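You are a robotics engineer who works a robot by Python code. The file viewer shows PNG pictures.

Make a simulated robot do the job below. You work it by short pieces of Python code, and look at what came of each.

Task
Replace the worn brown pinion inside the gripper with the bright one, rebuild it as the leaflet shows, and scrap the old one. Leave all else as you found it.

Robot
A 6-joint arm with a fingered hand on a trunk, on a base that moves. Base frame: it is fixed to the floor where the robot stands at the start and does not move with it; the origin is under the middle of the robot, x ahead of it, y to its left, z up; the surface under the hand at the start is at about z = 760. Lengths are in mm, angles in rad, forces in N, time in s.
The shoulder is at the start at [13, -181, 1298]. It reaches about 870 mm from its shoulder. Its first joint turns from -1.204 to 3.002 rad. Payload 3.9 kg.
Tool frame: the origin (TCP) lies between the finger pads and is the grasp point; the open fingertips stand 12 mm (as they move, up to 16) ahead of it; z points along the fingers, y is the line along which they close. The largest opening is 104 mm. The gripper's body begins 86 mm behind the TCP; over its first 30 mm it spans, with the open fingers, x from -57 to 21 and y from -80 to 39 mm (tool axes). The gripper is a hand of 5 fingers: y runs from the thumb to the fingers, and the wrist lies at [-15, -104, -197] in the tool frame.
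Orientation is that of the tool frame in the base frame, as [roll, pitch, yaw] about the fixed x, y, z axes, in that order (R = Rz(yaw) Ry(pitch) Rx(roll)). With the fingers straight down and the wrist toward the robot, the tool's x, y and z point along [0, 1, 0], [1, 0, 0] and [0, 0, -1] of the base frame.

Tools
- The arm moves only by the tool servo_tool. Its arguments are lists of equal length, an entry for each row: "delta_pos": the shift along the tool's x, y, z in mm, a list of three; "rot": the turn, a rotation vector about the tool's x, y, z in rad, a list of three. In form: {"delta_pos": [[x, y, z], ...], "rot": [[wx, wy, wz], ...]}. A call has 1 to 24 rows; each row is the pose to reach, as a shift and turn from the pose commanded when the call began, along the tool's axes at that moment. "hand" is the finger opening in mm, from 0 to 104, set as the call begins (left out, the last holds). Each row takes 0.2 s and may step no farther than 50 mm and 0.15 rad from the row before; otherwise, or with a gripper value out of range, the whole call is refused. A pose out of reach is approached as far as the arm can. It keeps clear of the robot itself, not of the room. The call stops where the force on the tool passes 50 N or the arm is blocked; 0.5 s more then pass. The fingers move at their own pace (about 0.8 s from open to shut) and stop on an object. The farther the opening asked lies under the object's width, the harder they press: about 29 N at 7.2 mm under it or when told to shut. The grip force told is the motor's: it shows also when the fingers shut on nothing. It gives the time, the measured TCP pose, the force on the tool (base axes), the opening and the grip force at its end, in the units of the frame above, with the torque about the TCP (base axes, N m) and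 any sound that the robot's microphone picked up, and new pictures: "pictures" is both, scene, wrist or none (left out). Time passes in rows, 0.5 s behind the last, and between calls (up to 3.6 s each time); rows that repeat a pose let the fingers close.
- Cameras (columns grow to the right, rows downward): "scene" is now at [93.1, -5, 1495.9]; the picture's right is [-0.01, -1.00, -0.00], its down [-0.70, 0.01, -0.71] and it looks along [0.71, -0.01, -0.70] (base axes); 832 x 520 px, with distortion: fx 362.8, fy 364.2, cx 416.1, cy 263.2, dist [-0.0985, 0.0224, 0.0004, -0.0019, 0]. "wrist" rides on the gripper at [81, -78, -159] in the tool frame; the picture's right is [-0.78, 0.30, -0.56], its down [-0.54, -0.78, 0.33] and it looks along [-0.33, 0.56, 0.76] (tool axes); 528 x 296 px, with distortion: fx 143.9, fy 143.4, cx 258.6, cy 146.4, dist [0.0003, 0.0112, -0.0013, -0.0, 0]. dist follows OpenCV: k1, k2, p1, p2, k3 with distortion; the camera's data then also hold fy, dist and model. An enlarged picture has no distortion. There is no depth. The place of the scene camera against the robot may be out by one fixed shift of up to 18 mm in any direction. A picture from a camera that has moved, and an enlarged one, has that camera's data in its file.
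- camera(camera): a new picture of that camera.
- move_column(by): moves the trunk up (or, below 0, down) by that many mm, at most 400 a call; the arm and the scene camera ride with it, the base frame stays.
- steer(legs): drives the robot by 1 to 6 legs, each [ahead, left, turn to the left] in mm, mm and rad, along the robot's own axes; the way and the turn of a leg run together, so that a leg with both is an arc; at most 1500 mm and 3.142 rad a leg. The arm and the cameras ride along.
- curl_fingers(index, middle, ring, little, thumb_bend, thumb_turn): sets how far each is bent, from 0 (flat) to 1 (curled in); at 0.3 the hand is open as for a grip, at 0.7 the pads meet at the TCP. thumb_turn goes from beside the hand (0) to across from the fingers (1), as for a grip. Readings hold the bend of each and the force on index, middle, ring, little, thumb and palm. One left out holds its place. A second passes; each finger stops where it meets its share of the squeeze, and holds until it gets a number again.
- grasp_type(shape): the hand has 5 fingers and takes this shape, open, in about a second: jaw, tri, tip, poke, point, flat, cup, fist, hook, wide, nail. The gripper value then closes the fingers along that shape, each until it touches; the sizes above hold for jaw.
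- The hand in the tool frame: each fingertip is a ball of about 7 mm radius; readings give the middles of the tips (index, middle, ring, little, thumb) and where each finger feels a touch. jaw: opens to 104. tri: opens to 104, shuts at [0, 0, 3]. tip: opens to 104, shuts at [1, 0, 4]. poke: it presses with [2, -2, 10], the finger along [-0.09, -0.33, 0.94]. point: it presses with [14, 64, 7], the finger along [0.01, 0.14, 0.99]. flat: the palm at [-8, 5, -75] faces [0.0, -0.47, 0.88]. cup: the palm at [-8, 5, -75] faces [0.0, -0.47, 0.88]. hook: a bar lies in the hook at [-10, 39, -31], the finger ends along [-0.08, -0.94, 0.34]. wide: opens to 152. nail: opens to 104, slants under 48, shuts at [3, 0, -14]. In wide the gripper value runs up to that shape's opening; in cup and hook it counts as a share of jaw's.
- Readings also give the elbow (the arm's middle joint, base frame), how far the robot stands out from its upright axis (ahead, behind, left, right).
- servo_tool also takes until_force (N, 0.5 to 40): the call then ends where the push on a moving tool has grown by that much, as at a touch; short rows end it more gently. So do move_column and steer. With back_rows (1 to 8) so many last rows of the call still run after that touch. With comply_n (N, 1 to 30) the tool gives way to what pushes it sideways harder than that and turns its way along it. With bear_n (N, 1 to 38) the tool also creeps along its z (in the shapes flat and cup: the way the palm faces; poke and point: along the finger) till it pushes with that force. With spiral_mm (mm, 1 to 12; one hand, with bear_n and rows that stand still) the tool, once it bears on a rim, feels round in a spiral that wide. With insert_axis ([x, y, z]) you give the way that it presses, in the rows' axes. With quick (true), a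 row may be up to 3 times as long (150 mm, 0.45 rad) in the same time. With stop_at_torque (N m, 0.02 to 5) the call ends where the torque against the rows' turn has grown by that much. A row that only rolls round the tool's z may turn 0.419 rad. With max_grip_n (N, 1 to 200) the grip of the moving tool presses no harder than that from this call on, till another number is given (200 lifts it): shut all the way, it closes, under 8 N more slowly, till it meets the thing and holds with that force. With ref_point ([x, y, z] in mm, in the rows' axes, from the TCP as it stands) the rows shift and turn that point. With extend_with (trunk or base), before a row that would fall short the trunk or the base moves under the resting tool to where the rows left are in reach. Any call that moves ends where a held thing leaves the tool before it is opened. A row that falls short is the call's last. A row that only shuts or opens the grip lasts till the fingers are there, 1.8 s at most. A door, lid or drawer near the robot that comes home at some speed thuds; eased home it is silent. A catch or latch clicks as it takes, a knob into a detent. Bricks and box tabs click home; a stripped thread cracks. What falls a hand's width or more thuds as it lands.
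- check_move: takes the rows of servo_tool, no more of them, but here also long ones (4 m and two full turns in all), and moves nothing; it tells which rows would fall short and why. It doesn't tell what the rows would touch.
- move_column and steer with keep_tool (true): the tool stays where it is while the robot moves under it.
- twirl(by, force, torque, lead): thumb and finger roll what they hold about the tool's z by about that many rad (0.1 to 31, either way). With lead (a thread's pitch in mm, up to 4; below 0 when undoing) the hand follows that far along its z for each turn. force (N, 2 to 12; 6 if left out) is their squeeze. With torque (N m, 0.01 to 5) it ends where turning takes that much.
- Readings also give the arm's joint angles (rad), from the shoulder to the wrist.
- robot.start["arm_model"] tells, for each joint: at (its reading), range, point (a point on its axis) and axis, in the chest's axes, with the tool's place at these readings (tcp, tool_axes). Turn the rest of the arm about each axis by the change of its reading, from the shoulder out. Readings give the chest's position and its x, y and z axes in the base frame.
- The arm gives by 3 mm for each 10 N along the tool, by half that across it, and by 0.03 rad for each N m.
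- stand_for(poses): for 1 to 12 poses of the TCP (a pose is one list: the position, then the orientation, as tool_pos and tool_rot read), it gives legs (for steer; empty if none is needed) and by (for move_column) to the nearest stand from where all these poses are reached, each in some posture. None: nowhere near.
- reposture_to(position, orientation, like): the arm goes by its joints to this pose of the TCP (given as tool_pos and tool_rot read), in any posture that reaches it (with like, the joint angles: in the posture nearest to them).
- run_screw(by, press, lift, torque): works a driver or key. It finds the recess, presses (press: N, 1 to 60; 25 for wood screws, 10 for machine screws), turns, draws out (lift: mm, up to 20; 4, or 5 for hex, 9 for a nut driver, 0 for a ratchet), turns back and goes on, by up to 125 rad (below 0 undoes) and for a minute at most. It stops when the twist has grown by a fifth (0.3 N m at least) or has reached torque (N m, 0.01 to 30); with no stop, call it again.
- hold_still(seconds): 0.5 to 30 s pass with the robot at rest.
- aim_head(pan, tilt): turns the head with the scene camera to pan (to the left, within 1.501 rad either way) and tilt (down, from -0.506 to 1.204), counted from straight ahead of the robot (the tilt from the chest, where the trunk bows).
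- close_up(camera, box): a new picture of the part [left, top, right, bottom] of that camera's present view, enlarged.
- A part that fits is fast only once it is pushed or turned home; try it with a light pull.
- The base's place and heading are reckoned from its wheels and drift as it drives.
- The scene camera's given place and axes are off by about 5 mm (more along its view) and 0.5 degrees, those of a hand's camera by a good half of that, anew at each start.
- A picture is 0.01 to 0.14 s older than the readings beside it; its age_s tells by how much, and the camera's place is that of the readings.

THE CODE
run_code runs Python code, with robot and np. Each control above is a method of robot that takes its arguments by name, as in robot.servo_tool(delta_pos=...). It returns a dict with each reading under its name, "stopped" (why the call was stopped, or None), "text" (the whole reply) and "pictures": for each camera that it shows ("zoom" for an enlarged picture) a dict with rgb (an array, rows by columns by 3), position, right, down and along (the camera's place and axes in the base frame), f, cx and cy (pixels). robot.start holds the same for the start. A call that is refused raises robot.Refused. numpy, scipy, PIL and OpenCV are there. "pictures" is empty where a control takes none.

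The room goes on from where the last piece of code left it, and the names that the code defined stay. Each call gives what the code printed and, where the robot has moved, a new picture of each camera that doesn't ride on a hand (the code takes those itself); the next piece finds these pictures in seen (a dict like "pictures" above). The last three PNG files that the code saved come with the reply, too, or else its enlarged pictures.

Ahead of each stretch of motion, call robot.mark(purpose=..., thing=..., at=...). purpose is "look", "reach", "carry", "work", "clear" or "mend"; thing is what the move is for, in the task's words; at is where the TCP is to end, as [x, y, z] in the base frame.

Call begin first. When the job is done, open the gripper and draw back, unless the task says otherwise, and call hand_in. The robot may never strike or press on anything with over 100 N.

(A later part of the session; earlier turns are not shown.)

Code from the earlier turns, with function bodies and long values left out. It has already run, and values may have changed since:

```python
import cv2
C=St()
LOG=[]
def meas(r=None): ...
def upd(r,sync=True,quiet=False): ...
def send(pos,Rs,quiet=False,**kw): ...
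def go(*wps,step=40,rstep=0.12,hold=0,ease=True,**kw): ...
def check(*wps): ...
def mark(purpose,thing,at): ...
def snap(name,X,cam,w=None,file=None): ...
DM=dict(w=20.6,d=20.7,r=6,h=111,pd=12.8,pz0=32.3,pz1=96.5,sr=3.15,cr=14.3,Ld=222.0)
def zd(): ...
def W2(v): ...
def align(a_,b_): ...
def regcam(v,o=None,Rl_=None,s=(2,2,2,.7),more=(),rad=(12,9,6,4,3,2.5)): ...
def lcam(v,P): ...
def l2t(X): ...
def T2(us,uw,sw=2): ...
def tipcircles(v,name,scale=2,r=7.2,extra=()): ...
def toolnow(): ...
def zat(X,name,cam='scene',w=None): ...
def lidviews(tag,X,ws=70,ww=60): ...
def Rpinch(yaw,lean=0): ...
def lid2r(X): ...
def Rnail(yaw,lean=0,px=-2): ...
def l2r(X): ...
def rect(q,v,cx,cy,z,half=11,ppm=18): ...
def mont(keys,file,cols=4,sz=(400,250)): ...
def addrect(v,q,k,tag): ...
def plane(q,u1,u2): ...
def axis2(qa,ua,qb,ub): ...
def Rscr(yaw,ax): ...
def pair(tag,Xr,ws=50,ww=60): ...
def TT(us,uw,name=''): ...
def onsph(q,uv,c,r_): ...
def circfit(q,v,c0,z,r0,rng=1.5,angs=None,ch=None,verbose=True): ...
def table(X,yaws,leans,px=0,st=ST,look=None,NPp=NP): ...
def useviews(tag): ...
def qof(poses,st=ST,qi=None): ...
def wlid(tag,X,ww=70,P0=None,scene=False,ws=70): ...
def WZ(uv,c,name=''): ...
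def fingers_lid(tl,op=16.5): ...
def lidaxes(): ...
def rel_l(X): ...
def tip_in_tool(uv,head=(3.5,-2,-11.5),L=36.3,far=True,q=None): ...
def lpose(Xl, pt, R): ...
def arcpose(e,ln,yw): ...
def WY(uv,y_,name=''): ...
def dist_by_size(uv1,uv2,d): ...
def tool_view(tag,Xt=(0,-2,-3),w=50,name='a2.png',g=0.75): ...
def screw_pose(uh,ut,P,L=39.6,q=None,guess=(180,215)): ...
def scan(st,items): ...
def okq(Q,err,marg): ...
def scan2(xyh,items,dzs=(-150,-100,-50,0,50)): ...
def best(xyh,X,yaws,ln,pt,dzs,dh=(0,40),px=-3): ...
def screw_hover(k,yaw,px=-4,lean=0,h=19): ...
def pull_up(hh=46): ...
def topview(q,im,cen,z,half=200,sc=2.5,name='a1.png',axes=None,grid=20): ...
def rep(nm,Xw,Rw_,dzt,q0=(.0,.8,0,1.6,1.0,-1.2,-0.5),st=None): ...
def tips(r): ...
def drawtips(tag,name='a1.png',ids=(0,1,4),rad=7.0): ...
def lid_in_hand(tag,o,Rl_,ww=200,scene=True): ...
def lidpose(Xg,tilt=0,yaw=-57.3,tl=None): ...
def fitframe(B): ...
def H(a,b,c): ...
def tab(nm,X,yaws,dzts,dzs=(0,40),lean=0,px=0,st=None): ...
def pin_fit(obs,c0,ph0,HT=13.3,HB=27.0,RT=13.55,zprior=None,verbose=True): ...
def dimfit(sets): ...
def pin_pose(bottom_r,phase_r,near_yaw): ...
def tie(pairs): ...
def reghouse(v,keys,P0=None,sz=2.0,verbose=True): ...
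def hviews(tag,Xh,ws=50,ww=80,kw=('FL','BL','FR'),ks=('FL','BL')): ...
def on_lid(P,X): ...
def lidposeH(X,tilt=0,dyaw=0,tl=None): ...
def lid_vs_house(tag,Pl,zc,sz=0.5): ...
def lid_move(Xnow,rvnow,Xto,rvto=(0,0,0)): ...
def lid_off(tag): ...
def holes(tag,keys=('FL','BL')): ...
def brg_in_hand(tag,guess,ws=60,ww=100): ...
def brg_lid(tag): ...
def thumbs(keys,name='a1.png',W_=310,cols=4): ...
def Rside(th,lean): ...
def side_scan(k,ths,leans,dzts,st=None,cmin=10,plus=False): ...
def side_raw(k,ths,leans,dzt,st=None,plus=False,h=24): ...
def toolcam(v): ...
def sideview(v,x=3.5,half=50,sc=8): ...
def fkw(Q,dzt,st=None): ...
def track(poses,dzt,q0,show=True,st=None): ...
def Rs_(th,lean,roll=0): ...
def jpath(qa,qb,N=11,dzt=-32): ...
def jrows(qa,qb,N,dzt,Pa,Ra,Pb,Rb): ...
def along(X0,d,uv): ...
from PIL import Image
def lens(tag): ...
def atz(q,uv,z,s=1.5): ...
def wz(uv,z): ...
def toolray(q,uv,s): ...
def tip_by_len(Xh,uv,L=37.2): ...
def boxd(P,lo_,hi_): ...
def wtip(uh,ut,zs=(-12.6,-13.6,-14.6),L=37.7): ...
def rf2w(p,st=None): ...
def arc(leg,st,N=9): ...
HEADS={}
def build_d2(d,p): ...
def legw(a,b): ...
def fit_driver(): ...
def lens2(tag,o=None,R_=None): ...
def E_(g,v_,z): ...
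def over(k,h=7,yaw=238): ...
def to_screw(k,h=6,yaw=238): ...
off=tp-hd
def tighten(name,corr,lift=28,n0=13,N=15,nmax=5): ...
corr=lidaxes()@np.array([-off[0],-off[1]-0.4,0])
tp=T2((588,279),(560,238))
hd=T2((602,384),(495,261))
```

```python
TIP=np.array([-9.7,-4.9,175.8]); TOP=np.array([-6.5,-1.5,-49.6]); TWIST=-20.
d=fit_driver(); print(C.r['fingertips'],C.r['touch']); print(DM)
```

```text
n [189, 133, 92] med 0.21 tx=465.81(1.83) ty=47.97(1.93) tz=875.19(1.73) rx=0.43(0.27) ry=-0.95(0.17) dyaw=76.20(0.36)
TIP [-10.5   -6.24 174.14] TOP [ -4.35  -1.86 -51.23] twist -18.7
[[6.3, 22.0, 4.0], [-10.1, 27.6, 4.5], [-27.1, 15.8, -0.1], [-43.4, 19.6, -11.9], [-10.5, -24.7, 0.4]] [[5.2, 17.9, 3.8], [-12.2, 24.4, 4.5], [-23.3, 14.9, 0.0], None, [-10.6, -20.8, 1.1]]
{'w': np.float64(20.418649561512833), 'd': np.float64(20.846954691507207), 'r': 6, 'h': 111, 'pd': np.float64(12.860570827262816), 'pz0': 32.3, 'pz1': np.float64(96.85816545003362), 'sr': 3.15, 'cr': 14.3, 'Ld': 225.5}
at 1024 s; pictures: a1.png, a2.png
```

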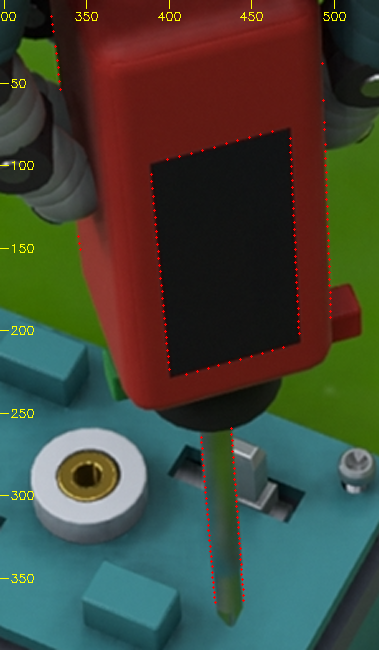

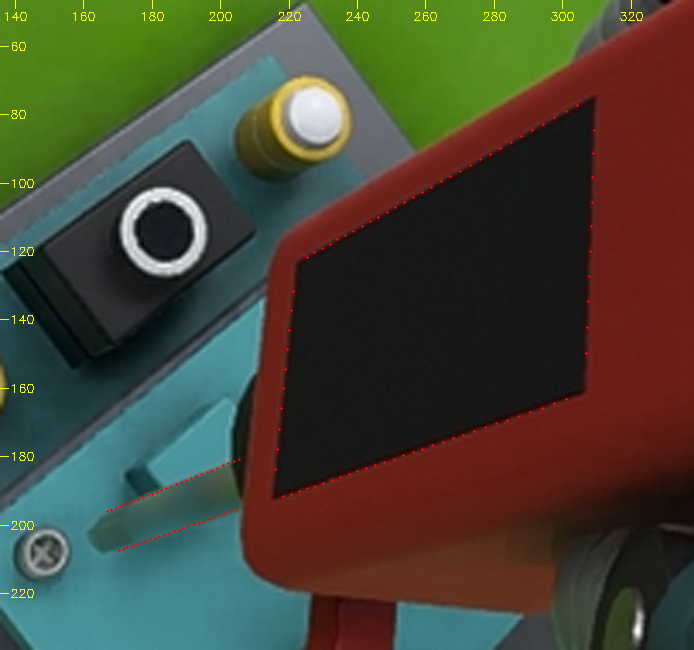

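```python
for i in list(range(78,92))+list(range(len(LOG)-13,len(LOG))):
    r=LOG[i]; print(i,r['time_s'],r['shape'],r['grip_width'],r['grasp_force'],r['bend'],r['finger forces'],[np.round(t[:2],0).tolist() for t in r['fingertips']])
```

```text
78 392.8 jaw 30.2 28.6 [0.56, 0.55, 0.65, 0.62, 0.58, 1.0] [17.7, 9.6, 1.2, 0.0, 26.9, 0.0] [[6.0, 26.0], [-11.0, 27.0], [-27.0, 15.0], [-43.0, 19.0], [-1.0, -25.0]]
79 395.2 jaw 30.2 28.9 [0.56, 0.55, 0.65, 0.62, 0.58, 1.0] [17.6, 9.4, 1.3, 0.1, 26.8, 0.0] [[6.0, 26.0], [-11.0, 27.0], [-27.0, 15.0], [-43.0, 19.0], [-1.0, -25.0]]
80 399.3 jaw 30.1 29.2 [0.53, 0.58, 0.65, 0.62, 0.58, 0.93] [23.5, 7.7, 0.1, 0.0, 30.9, 0.0] [[4.0, 28.0], [-11.0, 23.0], [-27.0, 15.0], [-43.0, 19.0], [15.0, -21.0]]
81 408.4 jaw 30.6 28.7 [0.54, 0.59, 0.64, 0.62, 0.57, 0.91] [20.8, 6.5, 0.1, 0.0, 26.7, 0.0] [[4.0, 28.0], [-10.0, 22.0], [-27.0, 16.0], [-43.0, 19.0], [19.0, -21.0]]
82 412.4 jaw 30.0 29.0 [0.54, 0.59, 0.66, 0.62, 0.58, 0.92] [19.2, 6.0, 0.1, 0.1, 25.3, 0.0] [[4.0, 28.0], [-12.0, 22.0], [-27.0, 14.0], [-43.0, 19.0], [17.0, -21.0]]
83 412.4 jaw 30.0 29.0 [0.54, 0.59, 0.66, 0.62, 0.58, 0.92] [19.2, 6.0, 0.1, 0.1, 25.3, 0.0] [[4.0, 28.0], [-12.0, 22.0], [-27.0, 14.0], [-43.0, 19.0], [17.0, -21.0]]
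84 413.7 jaw 33.3 13.1 [0.54, 0.58, 0.64, 0.62, 0.57, 0.94] [8.0, 3.4, 0.1, 0.1, 11.4, 0.0] [[4.0, 27.0], [-11.0, 23.0], [-27.0, 15.0], [-43.0, 19.0], [13.0, -23.0]]
85 415.8 jaw 32.7 11.7 [0.54, 0.58, 0.64, 0.62, 0.57, 0.94] [8.0, 3.3, 0.0, 0.0, 11.4, 0.0] [[4.0, 27.0], [-11.0, 23.0], [-27.0, 15.0], [-43.0, 19.0], [13.0, -23.0]]
86 416.8 fingers 39.8 4.9 [0.53, 0.55, 0.63, 0.62, 0.67, 0.98] [0.9, 3.0, 0.5, 0.0, 4.4, 0.0] [[6.0, 28.0], [-11.0, 25.0], [-28.0, 16.0], [-43.0, 19.0], [5.0, -26.0]]
87 417.5 jaw 21.4 29.2 [0.53, 0.54, 0.64, 0.63, 0.67, 0.99] [19.0, 15.1, 0.5, 0.0, 34.5, 0.0] [[5.0, 28.0], [-12.0, 27.0], [-28.0, 16.0], [-43.0, 18.0], [4.0, -22.0]]
88 419.0 jaw 21.4 29.4 [0.53, 0.54, 0.64, 0.63, 0.68, 0.98] [20.9, 13.6, 0.1, 0.0, 34.5, 0.0] [[6.0, 29.0], [-12.0, 27.0], [-28.0, 16.0], [-43.0, 18.0], [7.0, -22.0]]
89 419.7 jaw 21.3 28.8 [0.53, 0.54, 0.64, 0.63, 0.68, 0.98] [20.7, 13.7, 0.2, 0.0, 34.0, 0.1] [[6.0, 29.0], [-12.0, 27.0], [-28.0, 16.0], [-43.0, 18.0], [6.0, -22.0]]
90 422.6 jaw 22.1 29.1 [0.53, 0.54, 0.63, 0.63, 0.68, 0.98] [21.2, 14.6, 0.2, 0.0, 36.2, 0.0] [[6.0, 29.0], [-11.0, 26.0], [-28.0, 16.0], [-43.0, 18.0], [7.0, -21.0]]
91 425.9 jaw 21.1 28.9 [0.53, 0.54, 0.63, 0.63, 0.68, 0.99] [18.4, 15.7, 2.0, 0.1, 35.2, 0.1] [[6.0, 29.0], [-12.0, 27.0], [-27.0, 17.0], [-43.0, 18.0], [4.0, -22.0]]
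358 990.2 jaw 29.0 29.1 [0.58, 0.58, 0.63, 0.63, 0.55, 1.0] [15.7, 9.6, 6.7, 0.0, 28.0, 0.1] [[5.0, 23.0], [-11.0, 23.0], [-27.0, 17.0], [-43.0, 20.0], [-0.0, -27.0]]
359 991.3 jaw 29.0 29.3 [0.58, 0.58, 0.63, 0.63, 0.55, 1.0] [15.6, 9.7, 6.6, 0.0, 27.8, 0.1] [[5.0, 23.0], [-11.0, 23.0], [-27.0, 17.0], [-43.0, 20.0], [-0.0, -27.0]]
360 992.5 jaw 29.0 28.6 [0.58, 0.58, 0.63, 0.63, 0.55, 1.0] [15.6, 9.7, 6.7, 0.1, 27.8, 0.0] [[5.0, 23.0], [-11.0, 23.0], [-27.0, 17.0], [-43.0, 20.0], [-0.0, -27.0]]
361 994.2 jaw 29.0 29.1 [0.58, 0.58, 0.63, 0.63, 0.55, 1.0] [15.6, 9.7, 6.6, 0.1, 27.8, 0.0] [[5.0, 23.0], [-11.0, 23.0], [-27.0, 17.0], [-43.0, 20.0], [-0.0, -27.0]]
362 997.7 jaw 29.6 28.7 [0.58, 0.58, 0.63, 0.63, 0.55, 1.0] [16.6, 9.8, 4.1, 0.0, 28.4, 0.0] [[7.0, 23.0], [-11.0, 23.0], [-27.0, 17.0], [-43.0, 20.0], [-0.0, -27.0]]
363 1011.8 jaw 28.4 28.8 [0.59, 0.53, 0.64, 0.63, 0.58, 1.0] [13.8, 21.8, 2.8, 0.1, 31.9, 0.1] [[8.0, 21.0], [-9.0, 29.0], [-27.0, 16.0], [-43.0, 20.0], [-12.0, -26.0]]
364 1013.5 jaw 29.5 29.1 [0.58, 0.54, 0.65, 0.63, 0.58, 1.0] [15.8, 10.6, 1.0, 0.0, 26.3, 0.0] [[7.0, 23.0], [-10.0, 27.0], [-27.0, 16.0], [-43.0, 20.0], [-5.0, -26.0]]
365 1016.3 jaw 29.1 28.5 [0.58, 0.54, 0.63, 0.63, 0.58, 1.0] [14.1, 12.2, 1.5, 0.1, 25.8, 0.0] [[7.0, 23.0], [-10.0, 27.0], [-27.0, 16.0], [-43.0, 20.0], [-8.0, -25.0]]
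366 1017.3 jaw 29.1 29.5 [0.58, 0.54, 0.64, 0.63, 0.58, 1.0] [14.1, 11.8, 1.4, 0.0, 26.1, 0.0] [[7.0, 23.0], [-10.0, 27.0], [-28.0, 17.0], [-43.0, 20.0], [-8.0, -25.0]]
367 1020.7 jaw 30.7 29.3 [0.58, 0.54, 0.61, 0.63, 0.58, 1.0] [16.5, 12.6, 0.3, 0.0, 29.3, 0.2] [[6.0, 23.0], [-10.0, 27.0], [-28.0, 19.0], [-43.0, 20.0], [-8.0, -26.0]]
368 1021.8 jaw 30.6 29.3 [0.59, 0.54, 0.62, 0.63, 0.58, 1.0] [13.9, 15.7, 0.9, 0.0, 30.4, 0.1] [[7.0, 22.0], [-10.0, 28.0], [-29.0, 17.0], [-43.0, 20.0], [-11.0, -25.0]]
369 1022.9 jaw 30.4 29.1 [0.6, 0.53, 0.63, 0.63, 0.58, 1.0] [14.6, 14.8, 3.9, 0.0, 30.7, 0.0] [[7.0, 20.0], [-10.0, 28.0], [-28.0, 17.0], [-43.0, 20.0], [-14.0, -25.0]]
370 1024.0 jaw 30.3 29.1 [0.59, 0.54, 0.63, 0.63, 0.58, 1.0] [15.2, 11.9, 3.9, 0.0, 26.3, 0.0] [[6.0, 22.0], [-10.0, 28.0], [-27.0, 16.0], [-43.0, 20.0], [-10.0, -25.0]]
at 1024 s; pictures: none, as the robot has not moved
```

```python
TIP=np.array([-9.7,-3.5,174.2]); TOP=np.array([-3.55,0.88,-51.2])
Tn=np.array([-6.,-3.,175.]); TIP0,TOP0=TIP.copy(),TOP.copy()
TIP=Tn; TOP=np.array([-2.5,0.,-50.5])
h_,t_,R_=to_screw('FL',h=10); print(h_,t_); check((h_,R_),(t_,R_))
mark('reach','front-left screw',t_)
go((h_,R_),step=20,max_grip_n=7); print(C.r['fingertips'])
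go((t_,R_),step=5,hold=1,max_grip_n=200); print(C.r['fingertips'])
lidviews('272',H(*HEADS['FL'])+[0,0,5],ws=30,ww=35)
```

```text
[ 421.67  119.5  1052.71] [ 421.67  119.5  1044.97]
every row is in reach
t 1026.6 pos [ 424.9  118.5 1045.5] rpy [ 179.28   -1.09 -126.51] F [-0.9, -0.3, -3.3] M [0.0, -0.01, 0.0] w 33.5 gf 6.8 ff [3.8, 3.3, 0.5, 0.0, 6.7, 0.0] stop None
   > touch: [[6.0, 18.0, 4.2], [-10.8, 22.6, 5.5], [-20.4, 16.6, 0.8], -, [-5.4, -22.8, 3.3]]
   > joints allow a turn about the tool's z of: [2.443, -0.524]
   > stops so far: 2
[[6.5, 22.4, 4.0], [-9.9, 27.1, 5.0], [-27.4, 17.4, 0.1], [-43.4, 19.6, -11.9], [-7.7, -29.0, 3.4]]
t 1027.6 pos [ 422.9  118.6 1037.8] rpy [ 179.39   -1.09 -126.51] F [-0.1, -1.1, -3.5] M [0.01, -0.02, 0.0] w 26.8 gf 28.5 ff [11.6, 11.7, 4.1, 0.1, 26.0, 0.0] stop None
   > touch: [[5.7, 14.8, 3.4], [-9.9, 24.4, 4.9], [-23.3, 15.6, 1.0], -, [-16.4, -21.3, 1.4]]
   > joints allow a turn about the tool's z of: [2.443, -0.524]
   > stops so far: 2
[[8.1, 18.8, 3.1], [-8.4, 27.7, 5.2], [-26.9, 18.9, 1.1], [-42.8, 17.7, -12.3], [-18.0, -24.3, 0.3]]
n [608] med 0.30 x=464.52(0.06) y=111.41(0.08) z=852.32(0.05) yaw=-57.66(0.08)
n [619] med 0.17 x=459.53(0.13) y=109.77(0.12) z=850.72(0.60) yaw=-57.63(0.14)
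at 1028 s; pictures: scene, a1.png, a2.png
```

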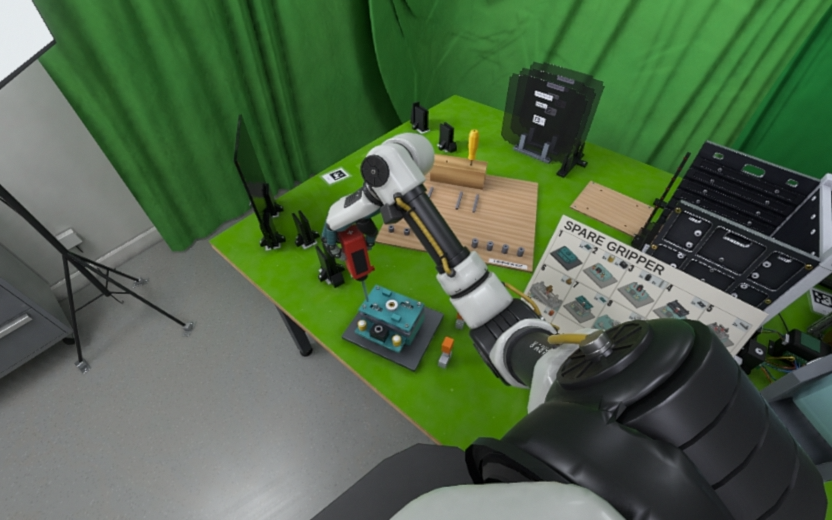

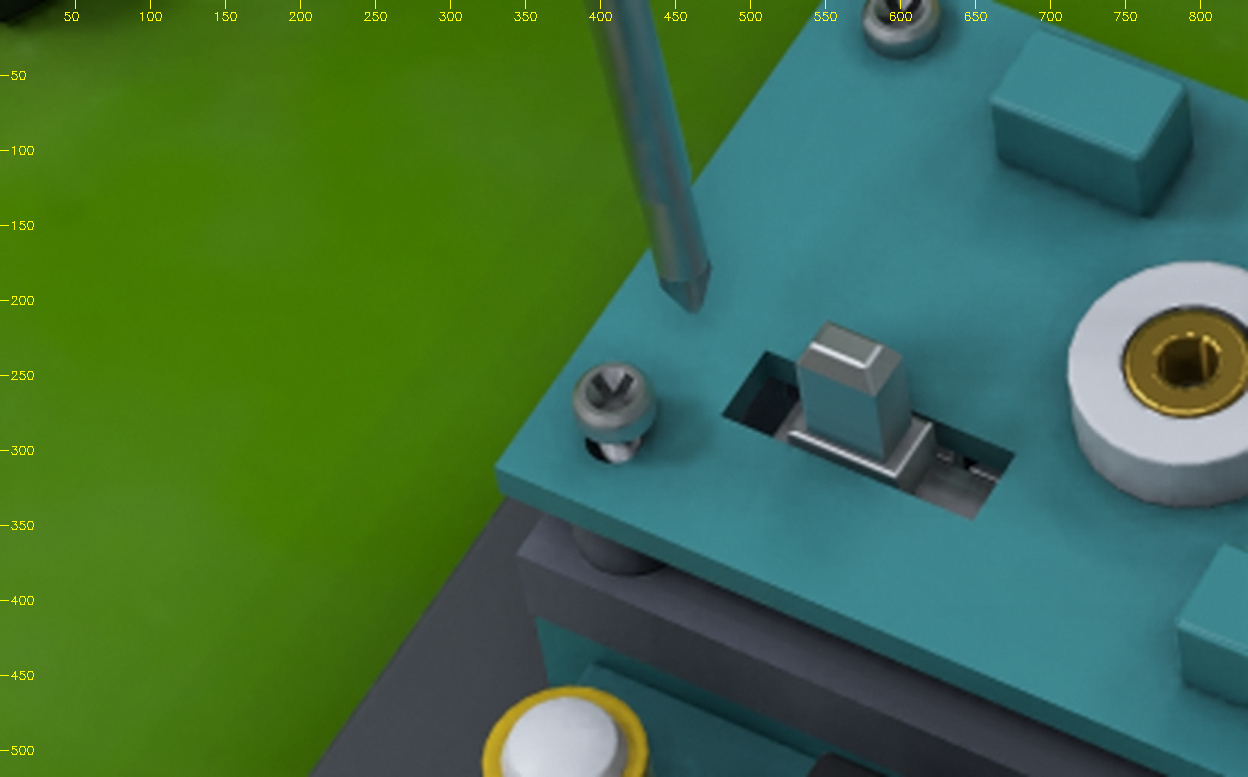

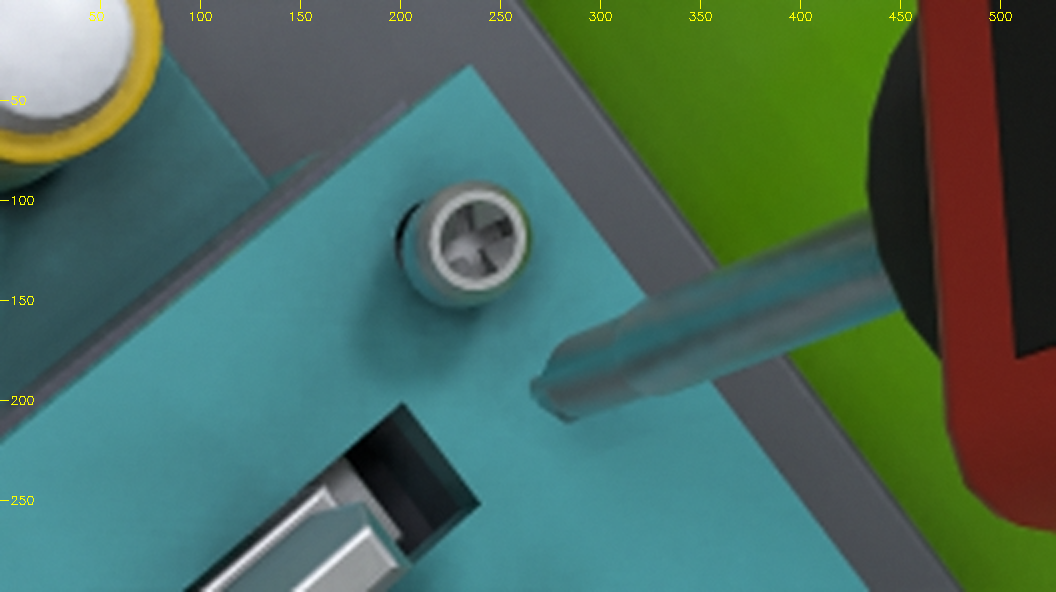

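```python
tp=T2((692,311),(533,391)); hd=T2((613,388),(478,240))
TIP=l2t(tp)+[-.5,-2,0]; TOP=np.array([-5,-2.,TIP[2]-225.3]); TWIST=-31.
d=fit_driver(); print(C.r['fingertips'],C.r['touch'],C.r['bend'])
```

```text
lid [-51.  -18.6  10.4] tool [-11.9  -9.6 174.2] err 0.1
lid [-55.2 -29.6   7.3] tool [ -3.9  -1.3 177.6] err 0.3
n [193, 170, 107] med 0.20 tx=418.90(1.82) ty=142.32(1.98) tz=863.58(1.70) rx=-0.82(0.31) ry=-2.10(0.15) dyaw=86.37(0.34)
TIP [-13.81 -12.06 173.87] TOP [ -7.8   -0.98 -51.28] twist -29.0
[[8.1, 18.8, 3.1], [-8.4, 27.7, 5.2], [-26.9, 18.9, 1.1], [-42.8, 17.7, -12.3], [-18.0, -24.3, 0.3]] [[5.7, 14.8, 3.4], [-9.9, 24.4, 4.9], [-23.3, 15.6, 1.0], None, [-16.4, -21.3, 1.4]] [0.61, 0.53, 0.61, 0.63, 0.58, 1.0]
at 1028 s; pictures: a1.png, a2.png
```

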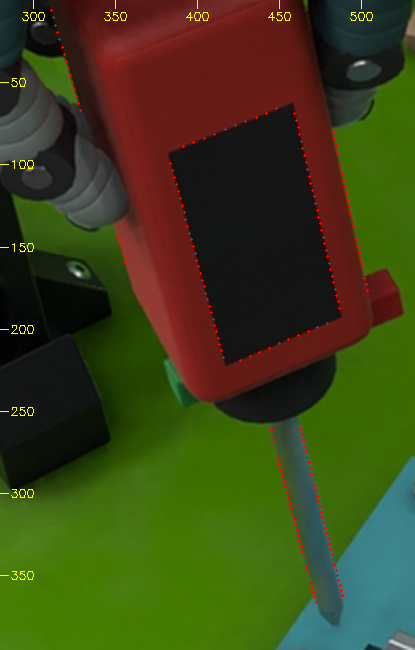

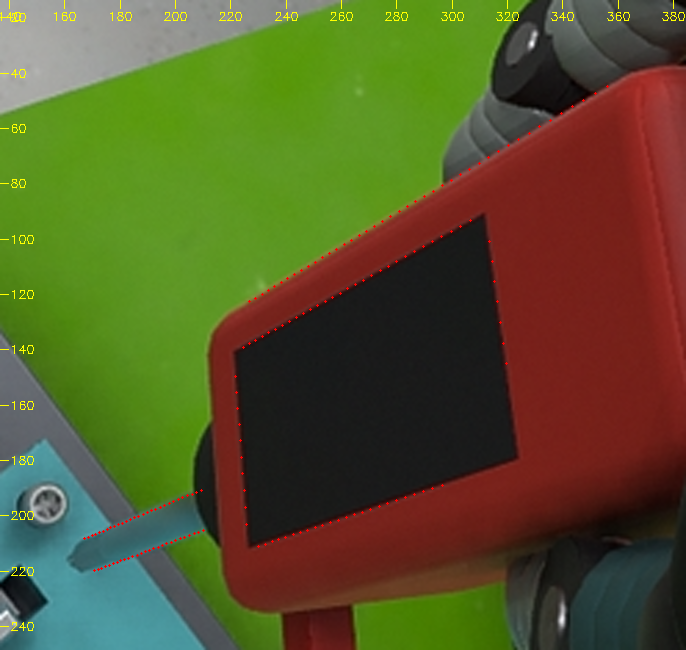

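```python
mark('mend','screwdriver',C.p+[0,0,6])
go((C.p+[0,0,6],),step=3,hold=3,hand=34); print(C.r['fingertips'],C.r['bend'])
lidviews('273',H(*HEADS['FL'])+[0,0,5],ws=30,ww=35)
```

```text
t 1029.3 pos [ 422.8  120.4 1044.9] rpy [ 179.39   -1.09 -126.51] F [-1.1, 0.1, -0.4] M [-0.02, 0.03, -0.01] w 36.8 gf 8.5 ff [5.0, 2.2, 0.0, 0.0, 6.8, 0.1] stop None
   > mean force: [0.22, -0.17, 0.12]
   > touch: [[5.1, 20.1, 4.2], [-9.5, 24.0, 4.0], -, -, [-5.5, -21.2, 2.5]]
   > joints allow a turn about the tool's z of: [2.443, -0.524]
   > stops so far: 2
[[7.0, 23.5, 4.2], [-9.7, 28.4, 3.6], [-27.3, 22.5, -0.1], [-42.8, 24.6, -12.2], [-6.6, -25.4, 1.5]] [0.56, 0.53, 0.59, 0.59, 0.57, 1.0]
n [613] med 0.32 x=464.61(0.06) y=111.28(0.08) z=852.32(0.05) yaw=-57.65(0.08)
n [624] med 0.17 x=459.74(0.13) y=110.04(0.13) z=851.30(0.62) yaw=-57.61(0.14)
at 1029 s; pictures: scene, a1.png, a2.png
```

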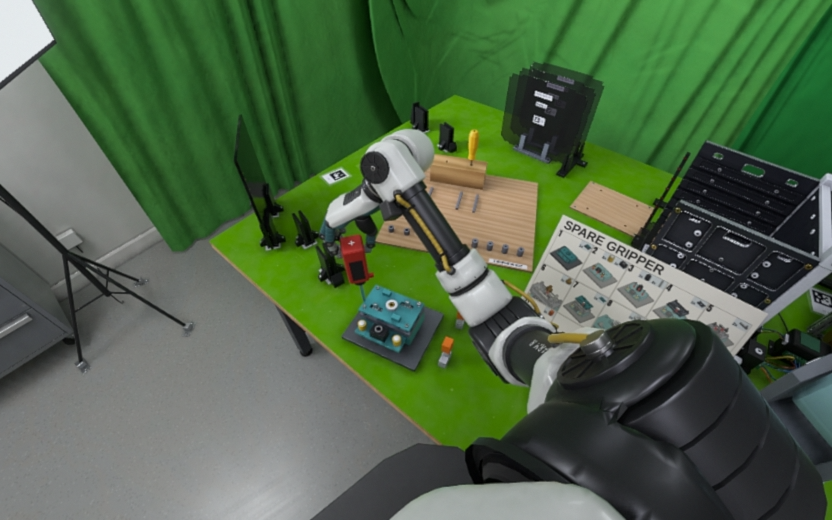

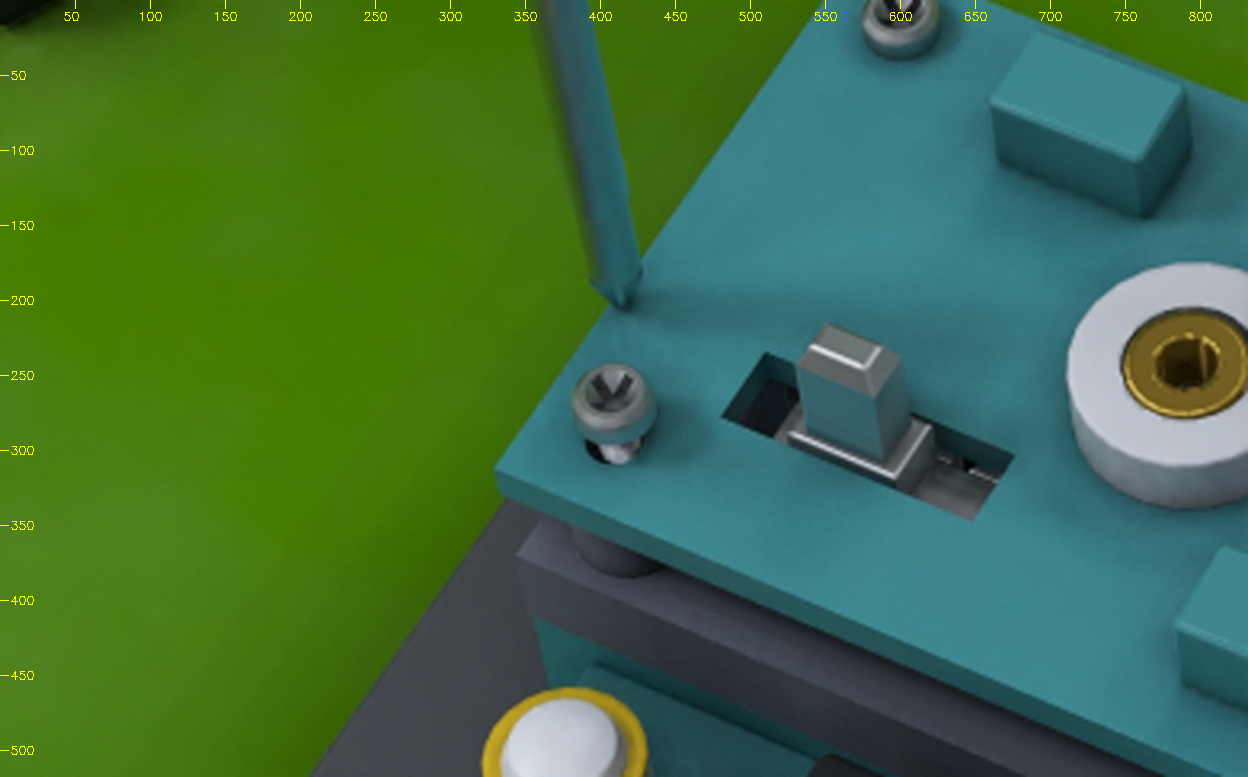

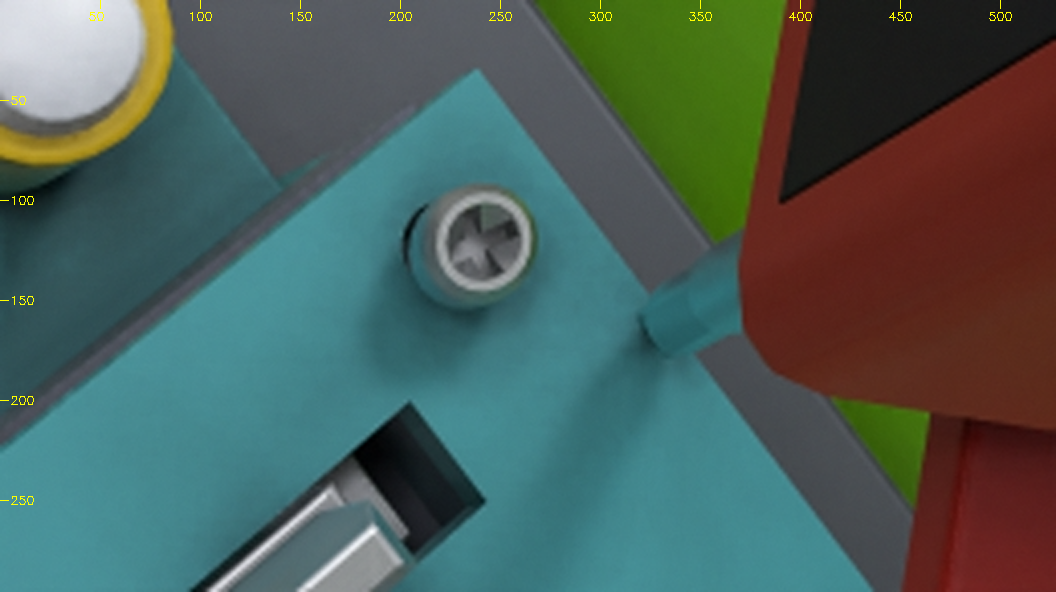

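```python
tp=T2((621,309),(641,318))
TIP=l2t(tp)+[-.5,-2,0]; TOP=np.array([-3,0.,TIP[2]-225.3]); TWIST=-15.
d=fit_driver(); print(C.r['fingertips'],C.r['touch'],C.r['bend'])
```

```text
lid [-63.4 -16.1   0.2] tool [-20.   -0.1 190.9] err 0.3
n [230, 73, 38] med 0.19 tx=412.64(1.88) ty=158.33(2.27) tz=857.12(2.04) rx=5.75(0.38) ry=-2.55(0.17) dyaw=72.91(0.58)
TIP [-22.8    0.55 187.4 ] TOP [  5.87  -0.8  -36.27] twist -15.5
[[7.0, 23.5, 4.2], [-9.7, 28.4, 3.6], [-27.3, 22.5, -0.1], [-42.8, 24.6, -12.2], [-6.6, -25.4, 1.5]] [[5.1, 20.1, 4.2], [-9.5, 24.0, 4.0], None, None, [-5.5, -21.2, 2.5]] [0.56, 0.53, 0.59, 0.59, 0.57, 1.0]
at 1029 s; pictures: a1.png, a2.png
```

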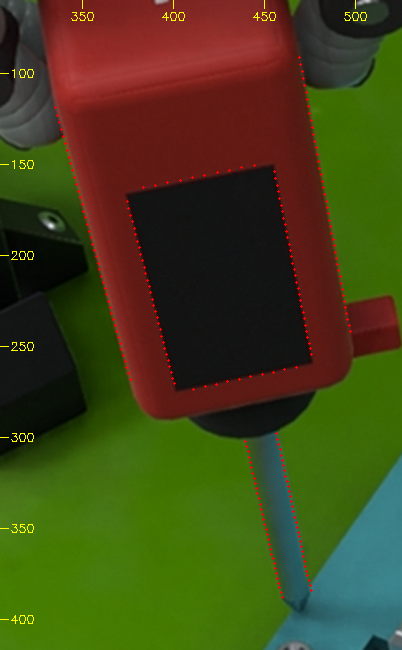

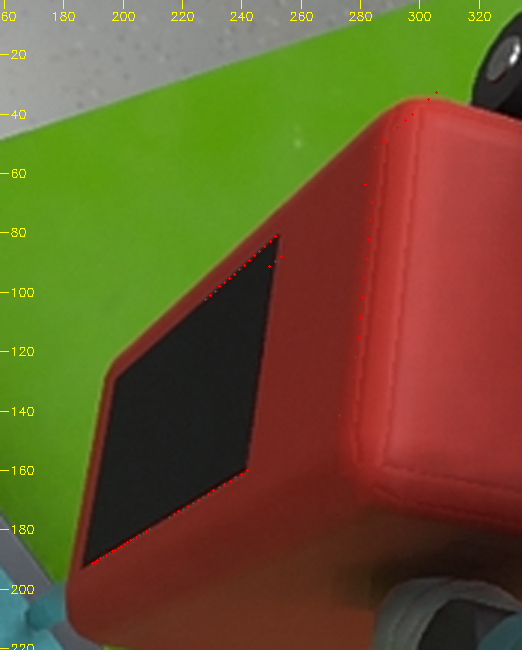

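```python
for i,r in enumerate(LOG):
    if r['shape']=='fingers' and (LOG[i-1]['shape']!='fingers' or r['bend']!=LOG[i-1]['bend']):
        for j in ([i-1,i] if LOG[i-1]['shape']!='fingers' else [i]):
            q=LOG[j]; print(j,q['time_s'],q['shape'],q['grip_width'],q['grasp_force'],q['bend'],q['finger forces'],[np.round(t,0).tolist() for t in (q['fingertips'][0],q['fingertips'][1],q['fingertips'][4])])
w=robot.camera(camera='wrist')['pictures']['wrist']; Image.fromarray(cv2.resize(w['rgb'],None,fx=2.2,fy=2.2,interpolation=cv2.INTER_CUBIC)).save('a2.png')
p,R=meas(); z=snap('tmp',p+R@[0,0,60],'scene',w=139); Image.fromarray(z['rgb']).save('a1.png')
```

```text
85 415.8 jaw 32.7 11.7 [0.54, 0.58, 0.64, 0.62, 0.57, 0.94] [8.0, 3.3, 0.0, 0.0, 11.4, 0.0] [[4.0, 27.0, 5.0], [-11.0, 23.0, 4.0], [13.0, -23.0, 2.0]]
86 416.8 fingers 39.8 4.9 [0.53, 0.55, 0.63, 0.62, 0.67, 0.98] [0.9, 3.0, 0.5, 0.0, 4.4, 0.0] [[6.0, 28.0, 5.0], [-11.0, 25.0, 7.0], [5.0, -26.0, 6.0]]
129 505.6 jaw 76.3 15.4 [0.44, 0.46, 0.48, 0.45, 0.37, 0.99] [6.4, 3.6, 0.1, 0.1, 9.3, 0.0] [[6.0, 41.0, 3.0], [-11.0, 38.0, 3.0], [-0.0, -44.0, 4.0]]
130 506.7 fingers 70.0 9.6 [0.43, 0.36, 0.37, 0.43, 0.37, 0.99] [9.2, 0.0, 0.0, 0.0, 10.0, 0.1] [[7.0, 41.0, 4.0], [-11.0, 51.0, 4.0], [-0.0, -44.0, 4.0]]
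131 509.0 fingers 70.1 9.3 [0.43, 0.36, 0.37, 0.43, 0.38, 0.99] [8.7, 0.0, 0.1, 0.0, 10.0, 0.1] [[6.0, 41.0, 4.0], [-11.0, 51.0, 4.0], [-0.0, -44.0, 4.0]]
at 1029 s; pictures: a2.png, a1.png
```

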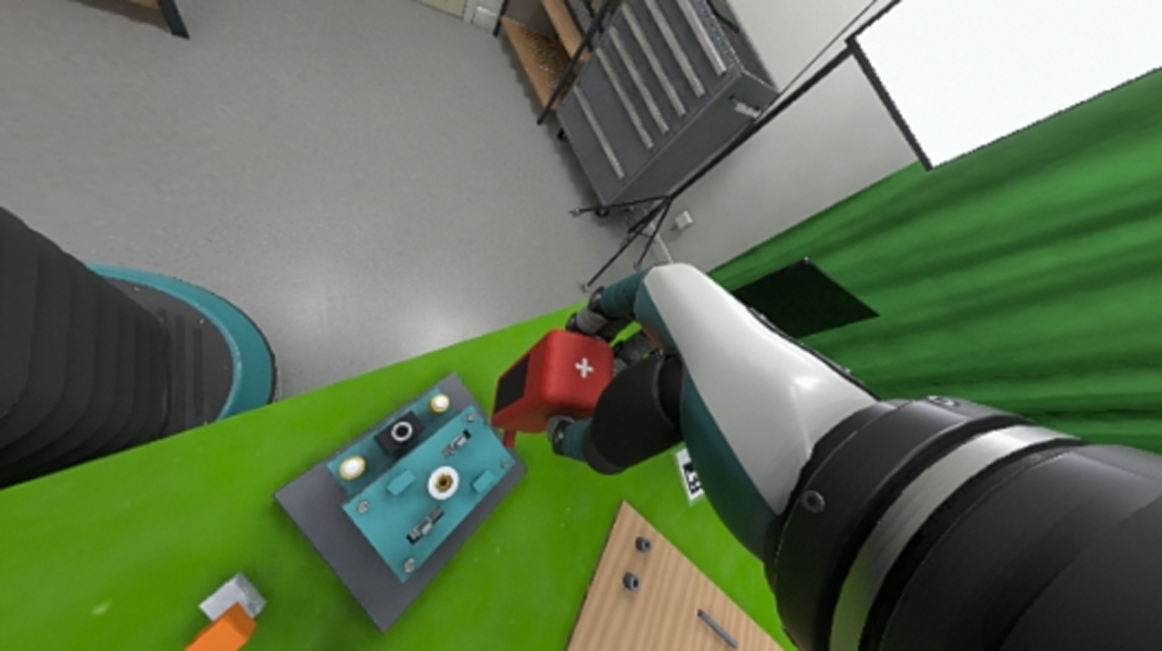

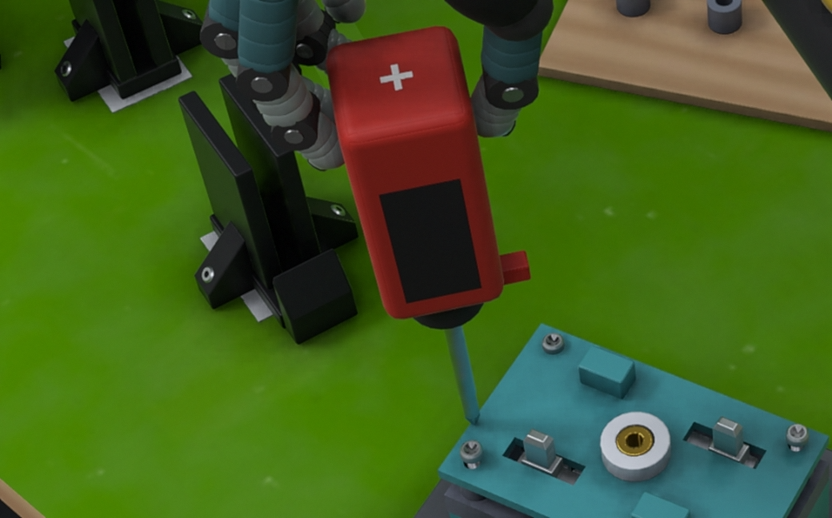

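```python
p,R=meas(); g0=np.array([0.8,-0.6,3.5]); T_=p+R@np.array([-20.5,0,190.9]); L_=np.linalg.norm(np.array([-20.5,0,190.9])-g0)
dirn=np.array([-0.012,0,1.]); dirn/=np.linalg.norm(dirn)
pn=T_-R@(g0+L_*dirn); dl=pn-p; print(dl)
mark('mend','screwdriver',C.p+dl)
go((C.p+dl*[.5,.5,.75],),(C.p+dl,),step=3.5,hold=2)
print(C.r['fingertips'])
lidviews('274',H(-60,-20,3),ws=30,ww=35)
```

```text
[10.87 15.67  0.84]
t 1031.3 pos [ 435.1  134.7 1044.5] rpy [ 179.62   -1.09 -126.51] F [-0.5, -0.5, -0.1] M [-0.02, 0.11, 0.0] w 37.0 gf 8.5 ff [5.7, 1.8, 0.0, 0.0, 6.9, 0.0] stop None
   > mean force: [-0.37, 0.42, 1.34]
   > touch: [[5.3, 19.2, 3.8], [-8.9, 24.3, 4.2], -, -, [-6.3, -20.4, 1.7]]
   > joints allow a turn about the tool's z of: [2.443, -0.524]
   > stops so far: 2
[[7.0, 23.5, 4.2], [-9.7, 28.4, 3.6], [-27.3, 22.5, -0.1], [-42.8, 24.6, -12.2], [-6.6, -25.4, 1.5]]
n [612] med 0.31 x=464.50(0.06) y=111.34(0.08) z=852.32(0.05) yaw=-57.67(0.08)
n [621] med 0.16 x=459.76(0.11) y=110.10(0.11) z=852.15(0.61) yaw=-57.78(0.14)
at 1031 s; pictures: scene, a1.png, a2.png
```

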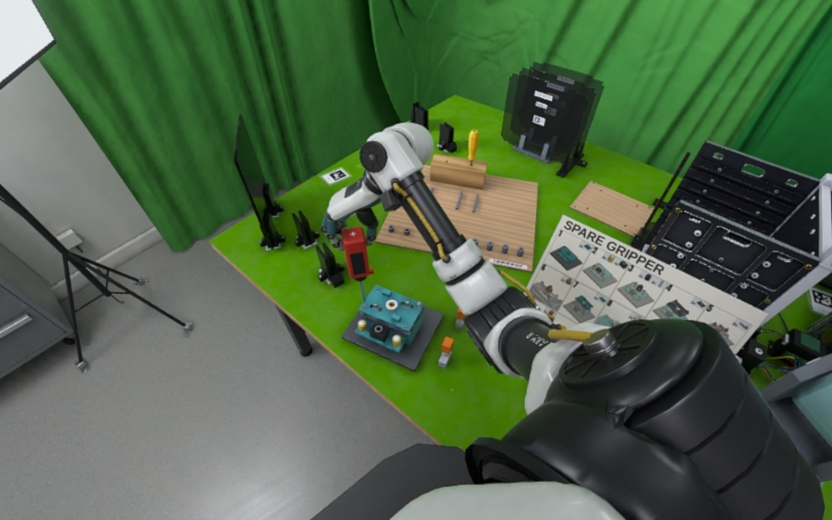

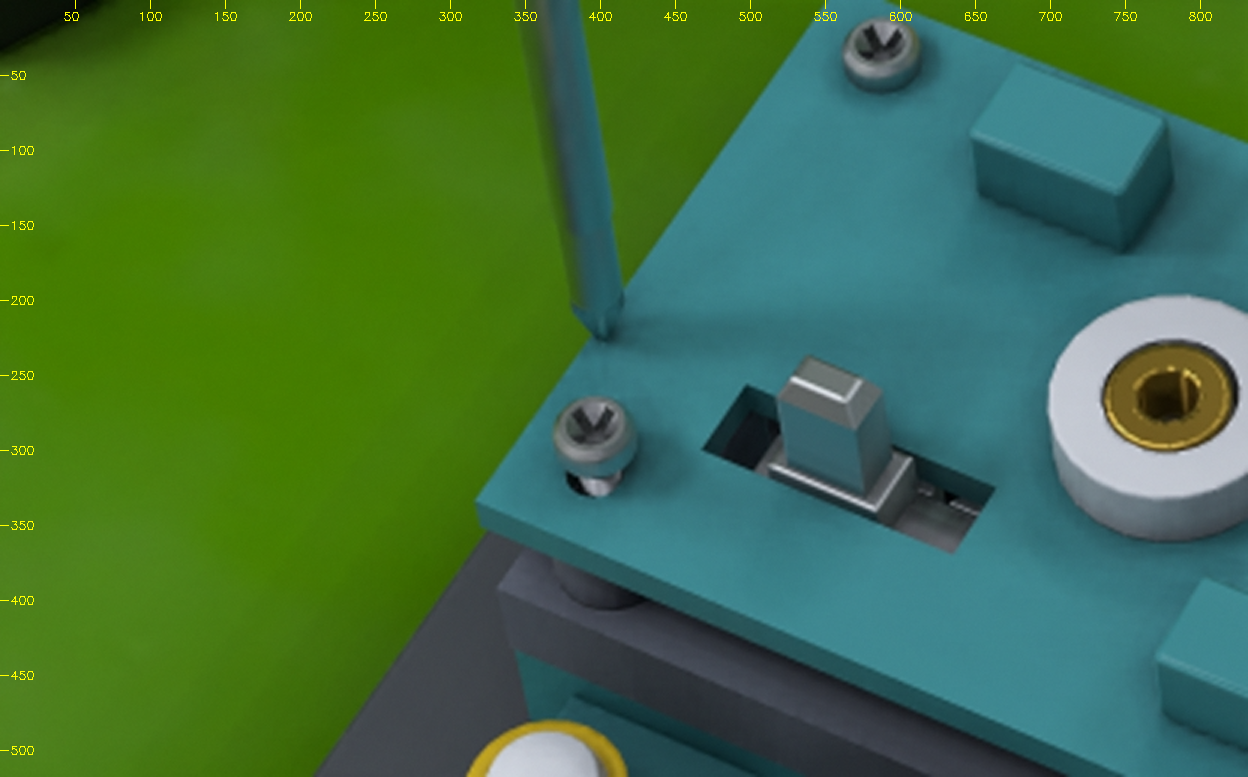

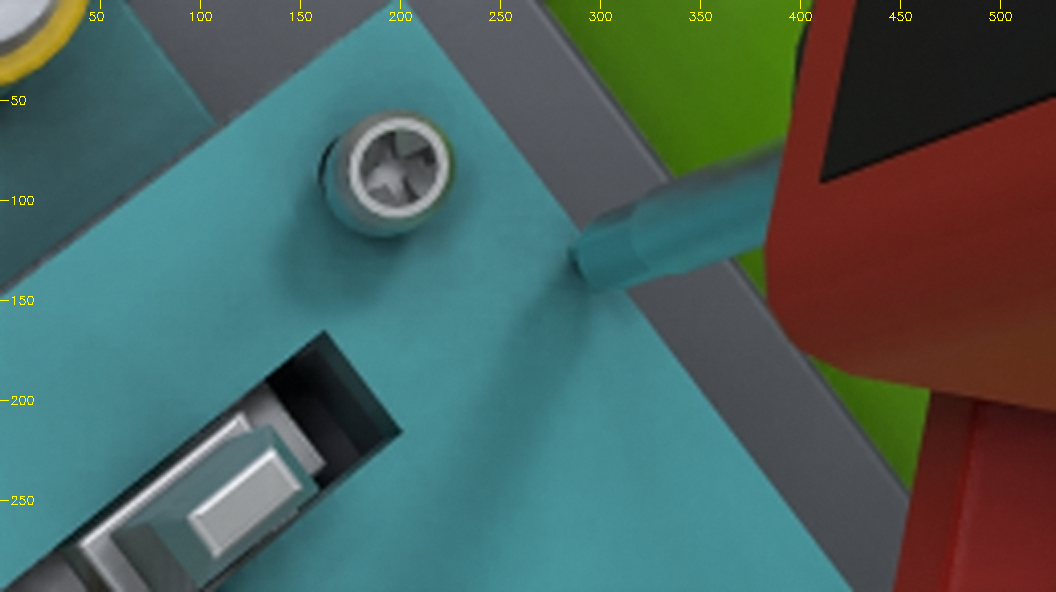

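```python
mark('mend','screwdriver',C.p)
r=robot.curl_fingers(middle=0.575,thumb_turn=0.965); upd(r,sync=False); print(r['fingertips'],r['bend'])
```

```text
t 1032.3 pos [ 435.   134.7 1044.8] rpy [ 179.74   -1.09 -126.45] F [-0.7, -0.2, 2.2] M [0.02, -0.01, -0.01] w 37.9 gf 5.7 ff [4.6, 1.2, 0.1, 0.1, 5.7, 0.0] stop None
   > mean force: [-0.37, -0.02, 1.92]
   > touch: [[7.1, 20.3, 4.1], [-10.3, 19.5, 5.8], -, -, [7.2, -22.1, 2.9]]
   > stops so far: 2
[[6.7, 24.9, 3.9], [-12.0, 24.3, 5.0], [-27.3, 22.5, -0.1], [-42.8, 24.6, -12.2], [7.2, -28.1, 2.6]] [0.56, 0.56, 0.59, 0.59, 0.55, 0.97]
at 1032 s; pictures: scene
```

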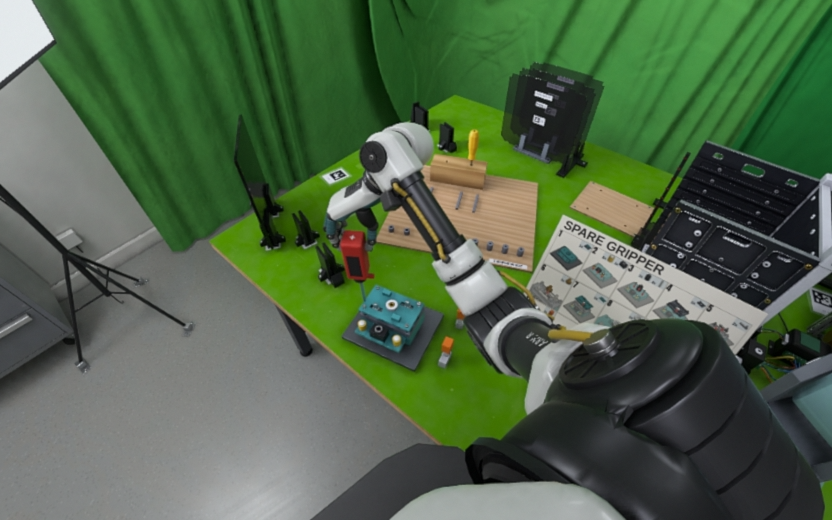

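```python
r=robot.curl_fingers(index=0.61,middle=0.62); upd(r,sync=False); print(r['fingertips'],r['bend'])
TIP=np.array([-3.,-2,189]); TOP=np.array([7,-2.,-36.]); TWIST=0.
d=fit_driver()
```

```text
t 1033.3 pos [ 434.9  134.3 1045.3] rpy [ 179.56   -1.15 -126.45] F [0.0, -0.3, 2.4] M [-0.01, 0.02, 0.05] w 37.5 gf 8.8 ff [4.7, 4.0, 0.1, 0.1, 8.5, 0.0] stop None
   > mean force: [-0.28, -0.23, 3.1]
   > touch: [[5.7, 16.9, 5.2], [-10.5, 17.1, 4.8], -, -, [5.3, -25.2, 4.1]]
   > stops so far: 2
[[5.9, 22.1, 5.1], [-11.7, 20.7, 5.0], [-27.3, 22.5, -0.1], [-42.8, 24.6, -12.2], [6.0, -30.0, 4.6]] [0.57, 0.58, 0.59, 0.59, 0.54, 0.97]
n [103, 93, 16] med 0.24 tx=415.26(1.99) ty=157.18(2.52) tz=854.64(2.81) rx=2.56(0.45) ry=-1.09(0.18) dyaw=56.31(0.66)
TIP [ -5.12  -0.29 190.6 ] TOP [ 10.18  -0.4  -34.38] twist 1.1
at 1037 s; pictures: scene, a1.png, a2.png
```

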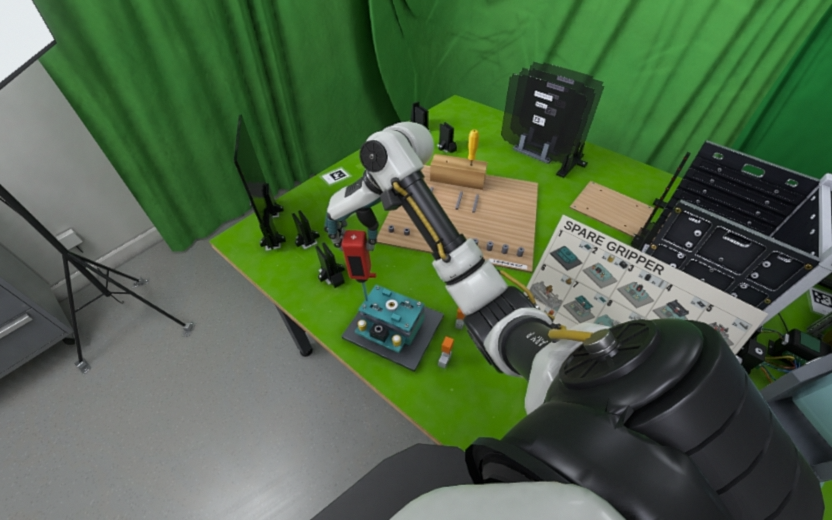

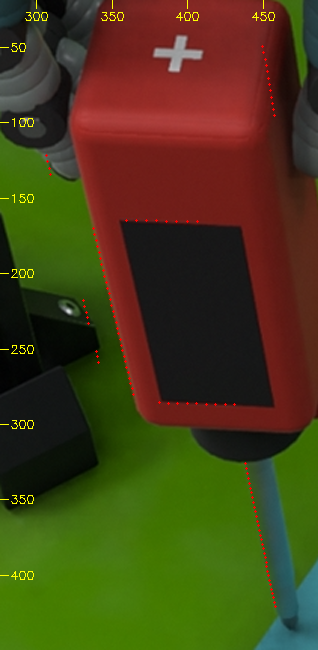

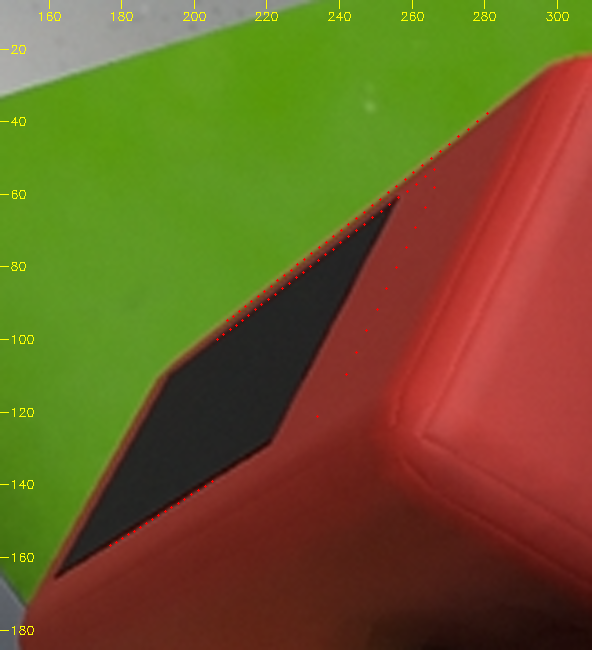

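```python
best=None
for tx,tw in [(12,5),(14,10),(10,8),(15,2)]:
    TIP=np.array([-3.,-1,190]); TOP=np.array([tx,-5.,-35.]); TWIST=tw
    d=fit_driver()
p,R=meas(); z=snap('tmp',p+R@[0,0,60],'scene',w=139); Image.fromarray(z['rgb']).save('a3.png')
```

```text
n [93, 148, 56] med 0.35 tx=418.45(1.92) ty=153.22(2.36) tz=853.29(2.61) rx=2.29(0.39) ry=-1.45(0.18) dyaw=54.57(0.50)
TIP [ -3.52  -5.12 191.95] TOP [ 11.63  -3.45 -33.04] twist 2.9
n [78, 122, 39] med 0.64 tx=416.82(1.95) ty=152.66(2.50) tz=856.78(2.83) rx=3.28(0.42) ry=-0.89(0.19) dyaw=46.35(0.63)
TIP [ -2.1   -4.02 188.49] TOP [ 15.17  -6.3  -36.33] twist 11.0
n [94, 149, 60] med 0.32 tx=417.44(1.92) ty=150.75(2.36) tz=853.73(2.58) rx=1.47(0.40) ry=-1.14(0.18) dyaw=54.56(0.50)
TIP [ -0.89  -5.59 191.55] TOP [ 10.91  -3.23 -33.63] twist 2.9
n [93, 148, 58] med 0.28 tx=417.32(1.91) ty=151.17(2.30) tz=852.79(2.57) rx=1.51(0.39) ry=-1.06(0.18) dyaw=54.64(0.50)
TIP [ -1.19  -5.27 192.49] TOP [ 10.56  -3.23 -32.69] twist 2.8
at 1056 s; pictures: a1.png, a2.png, a3.png
```

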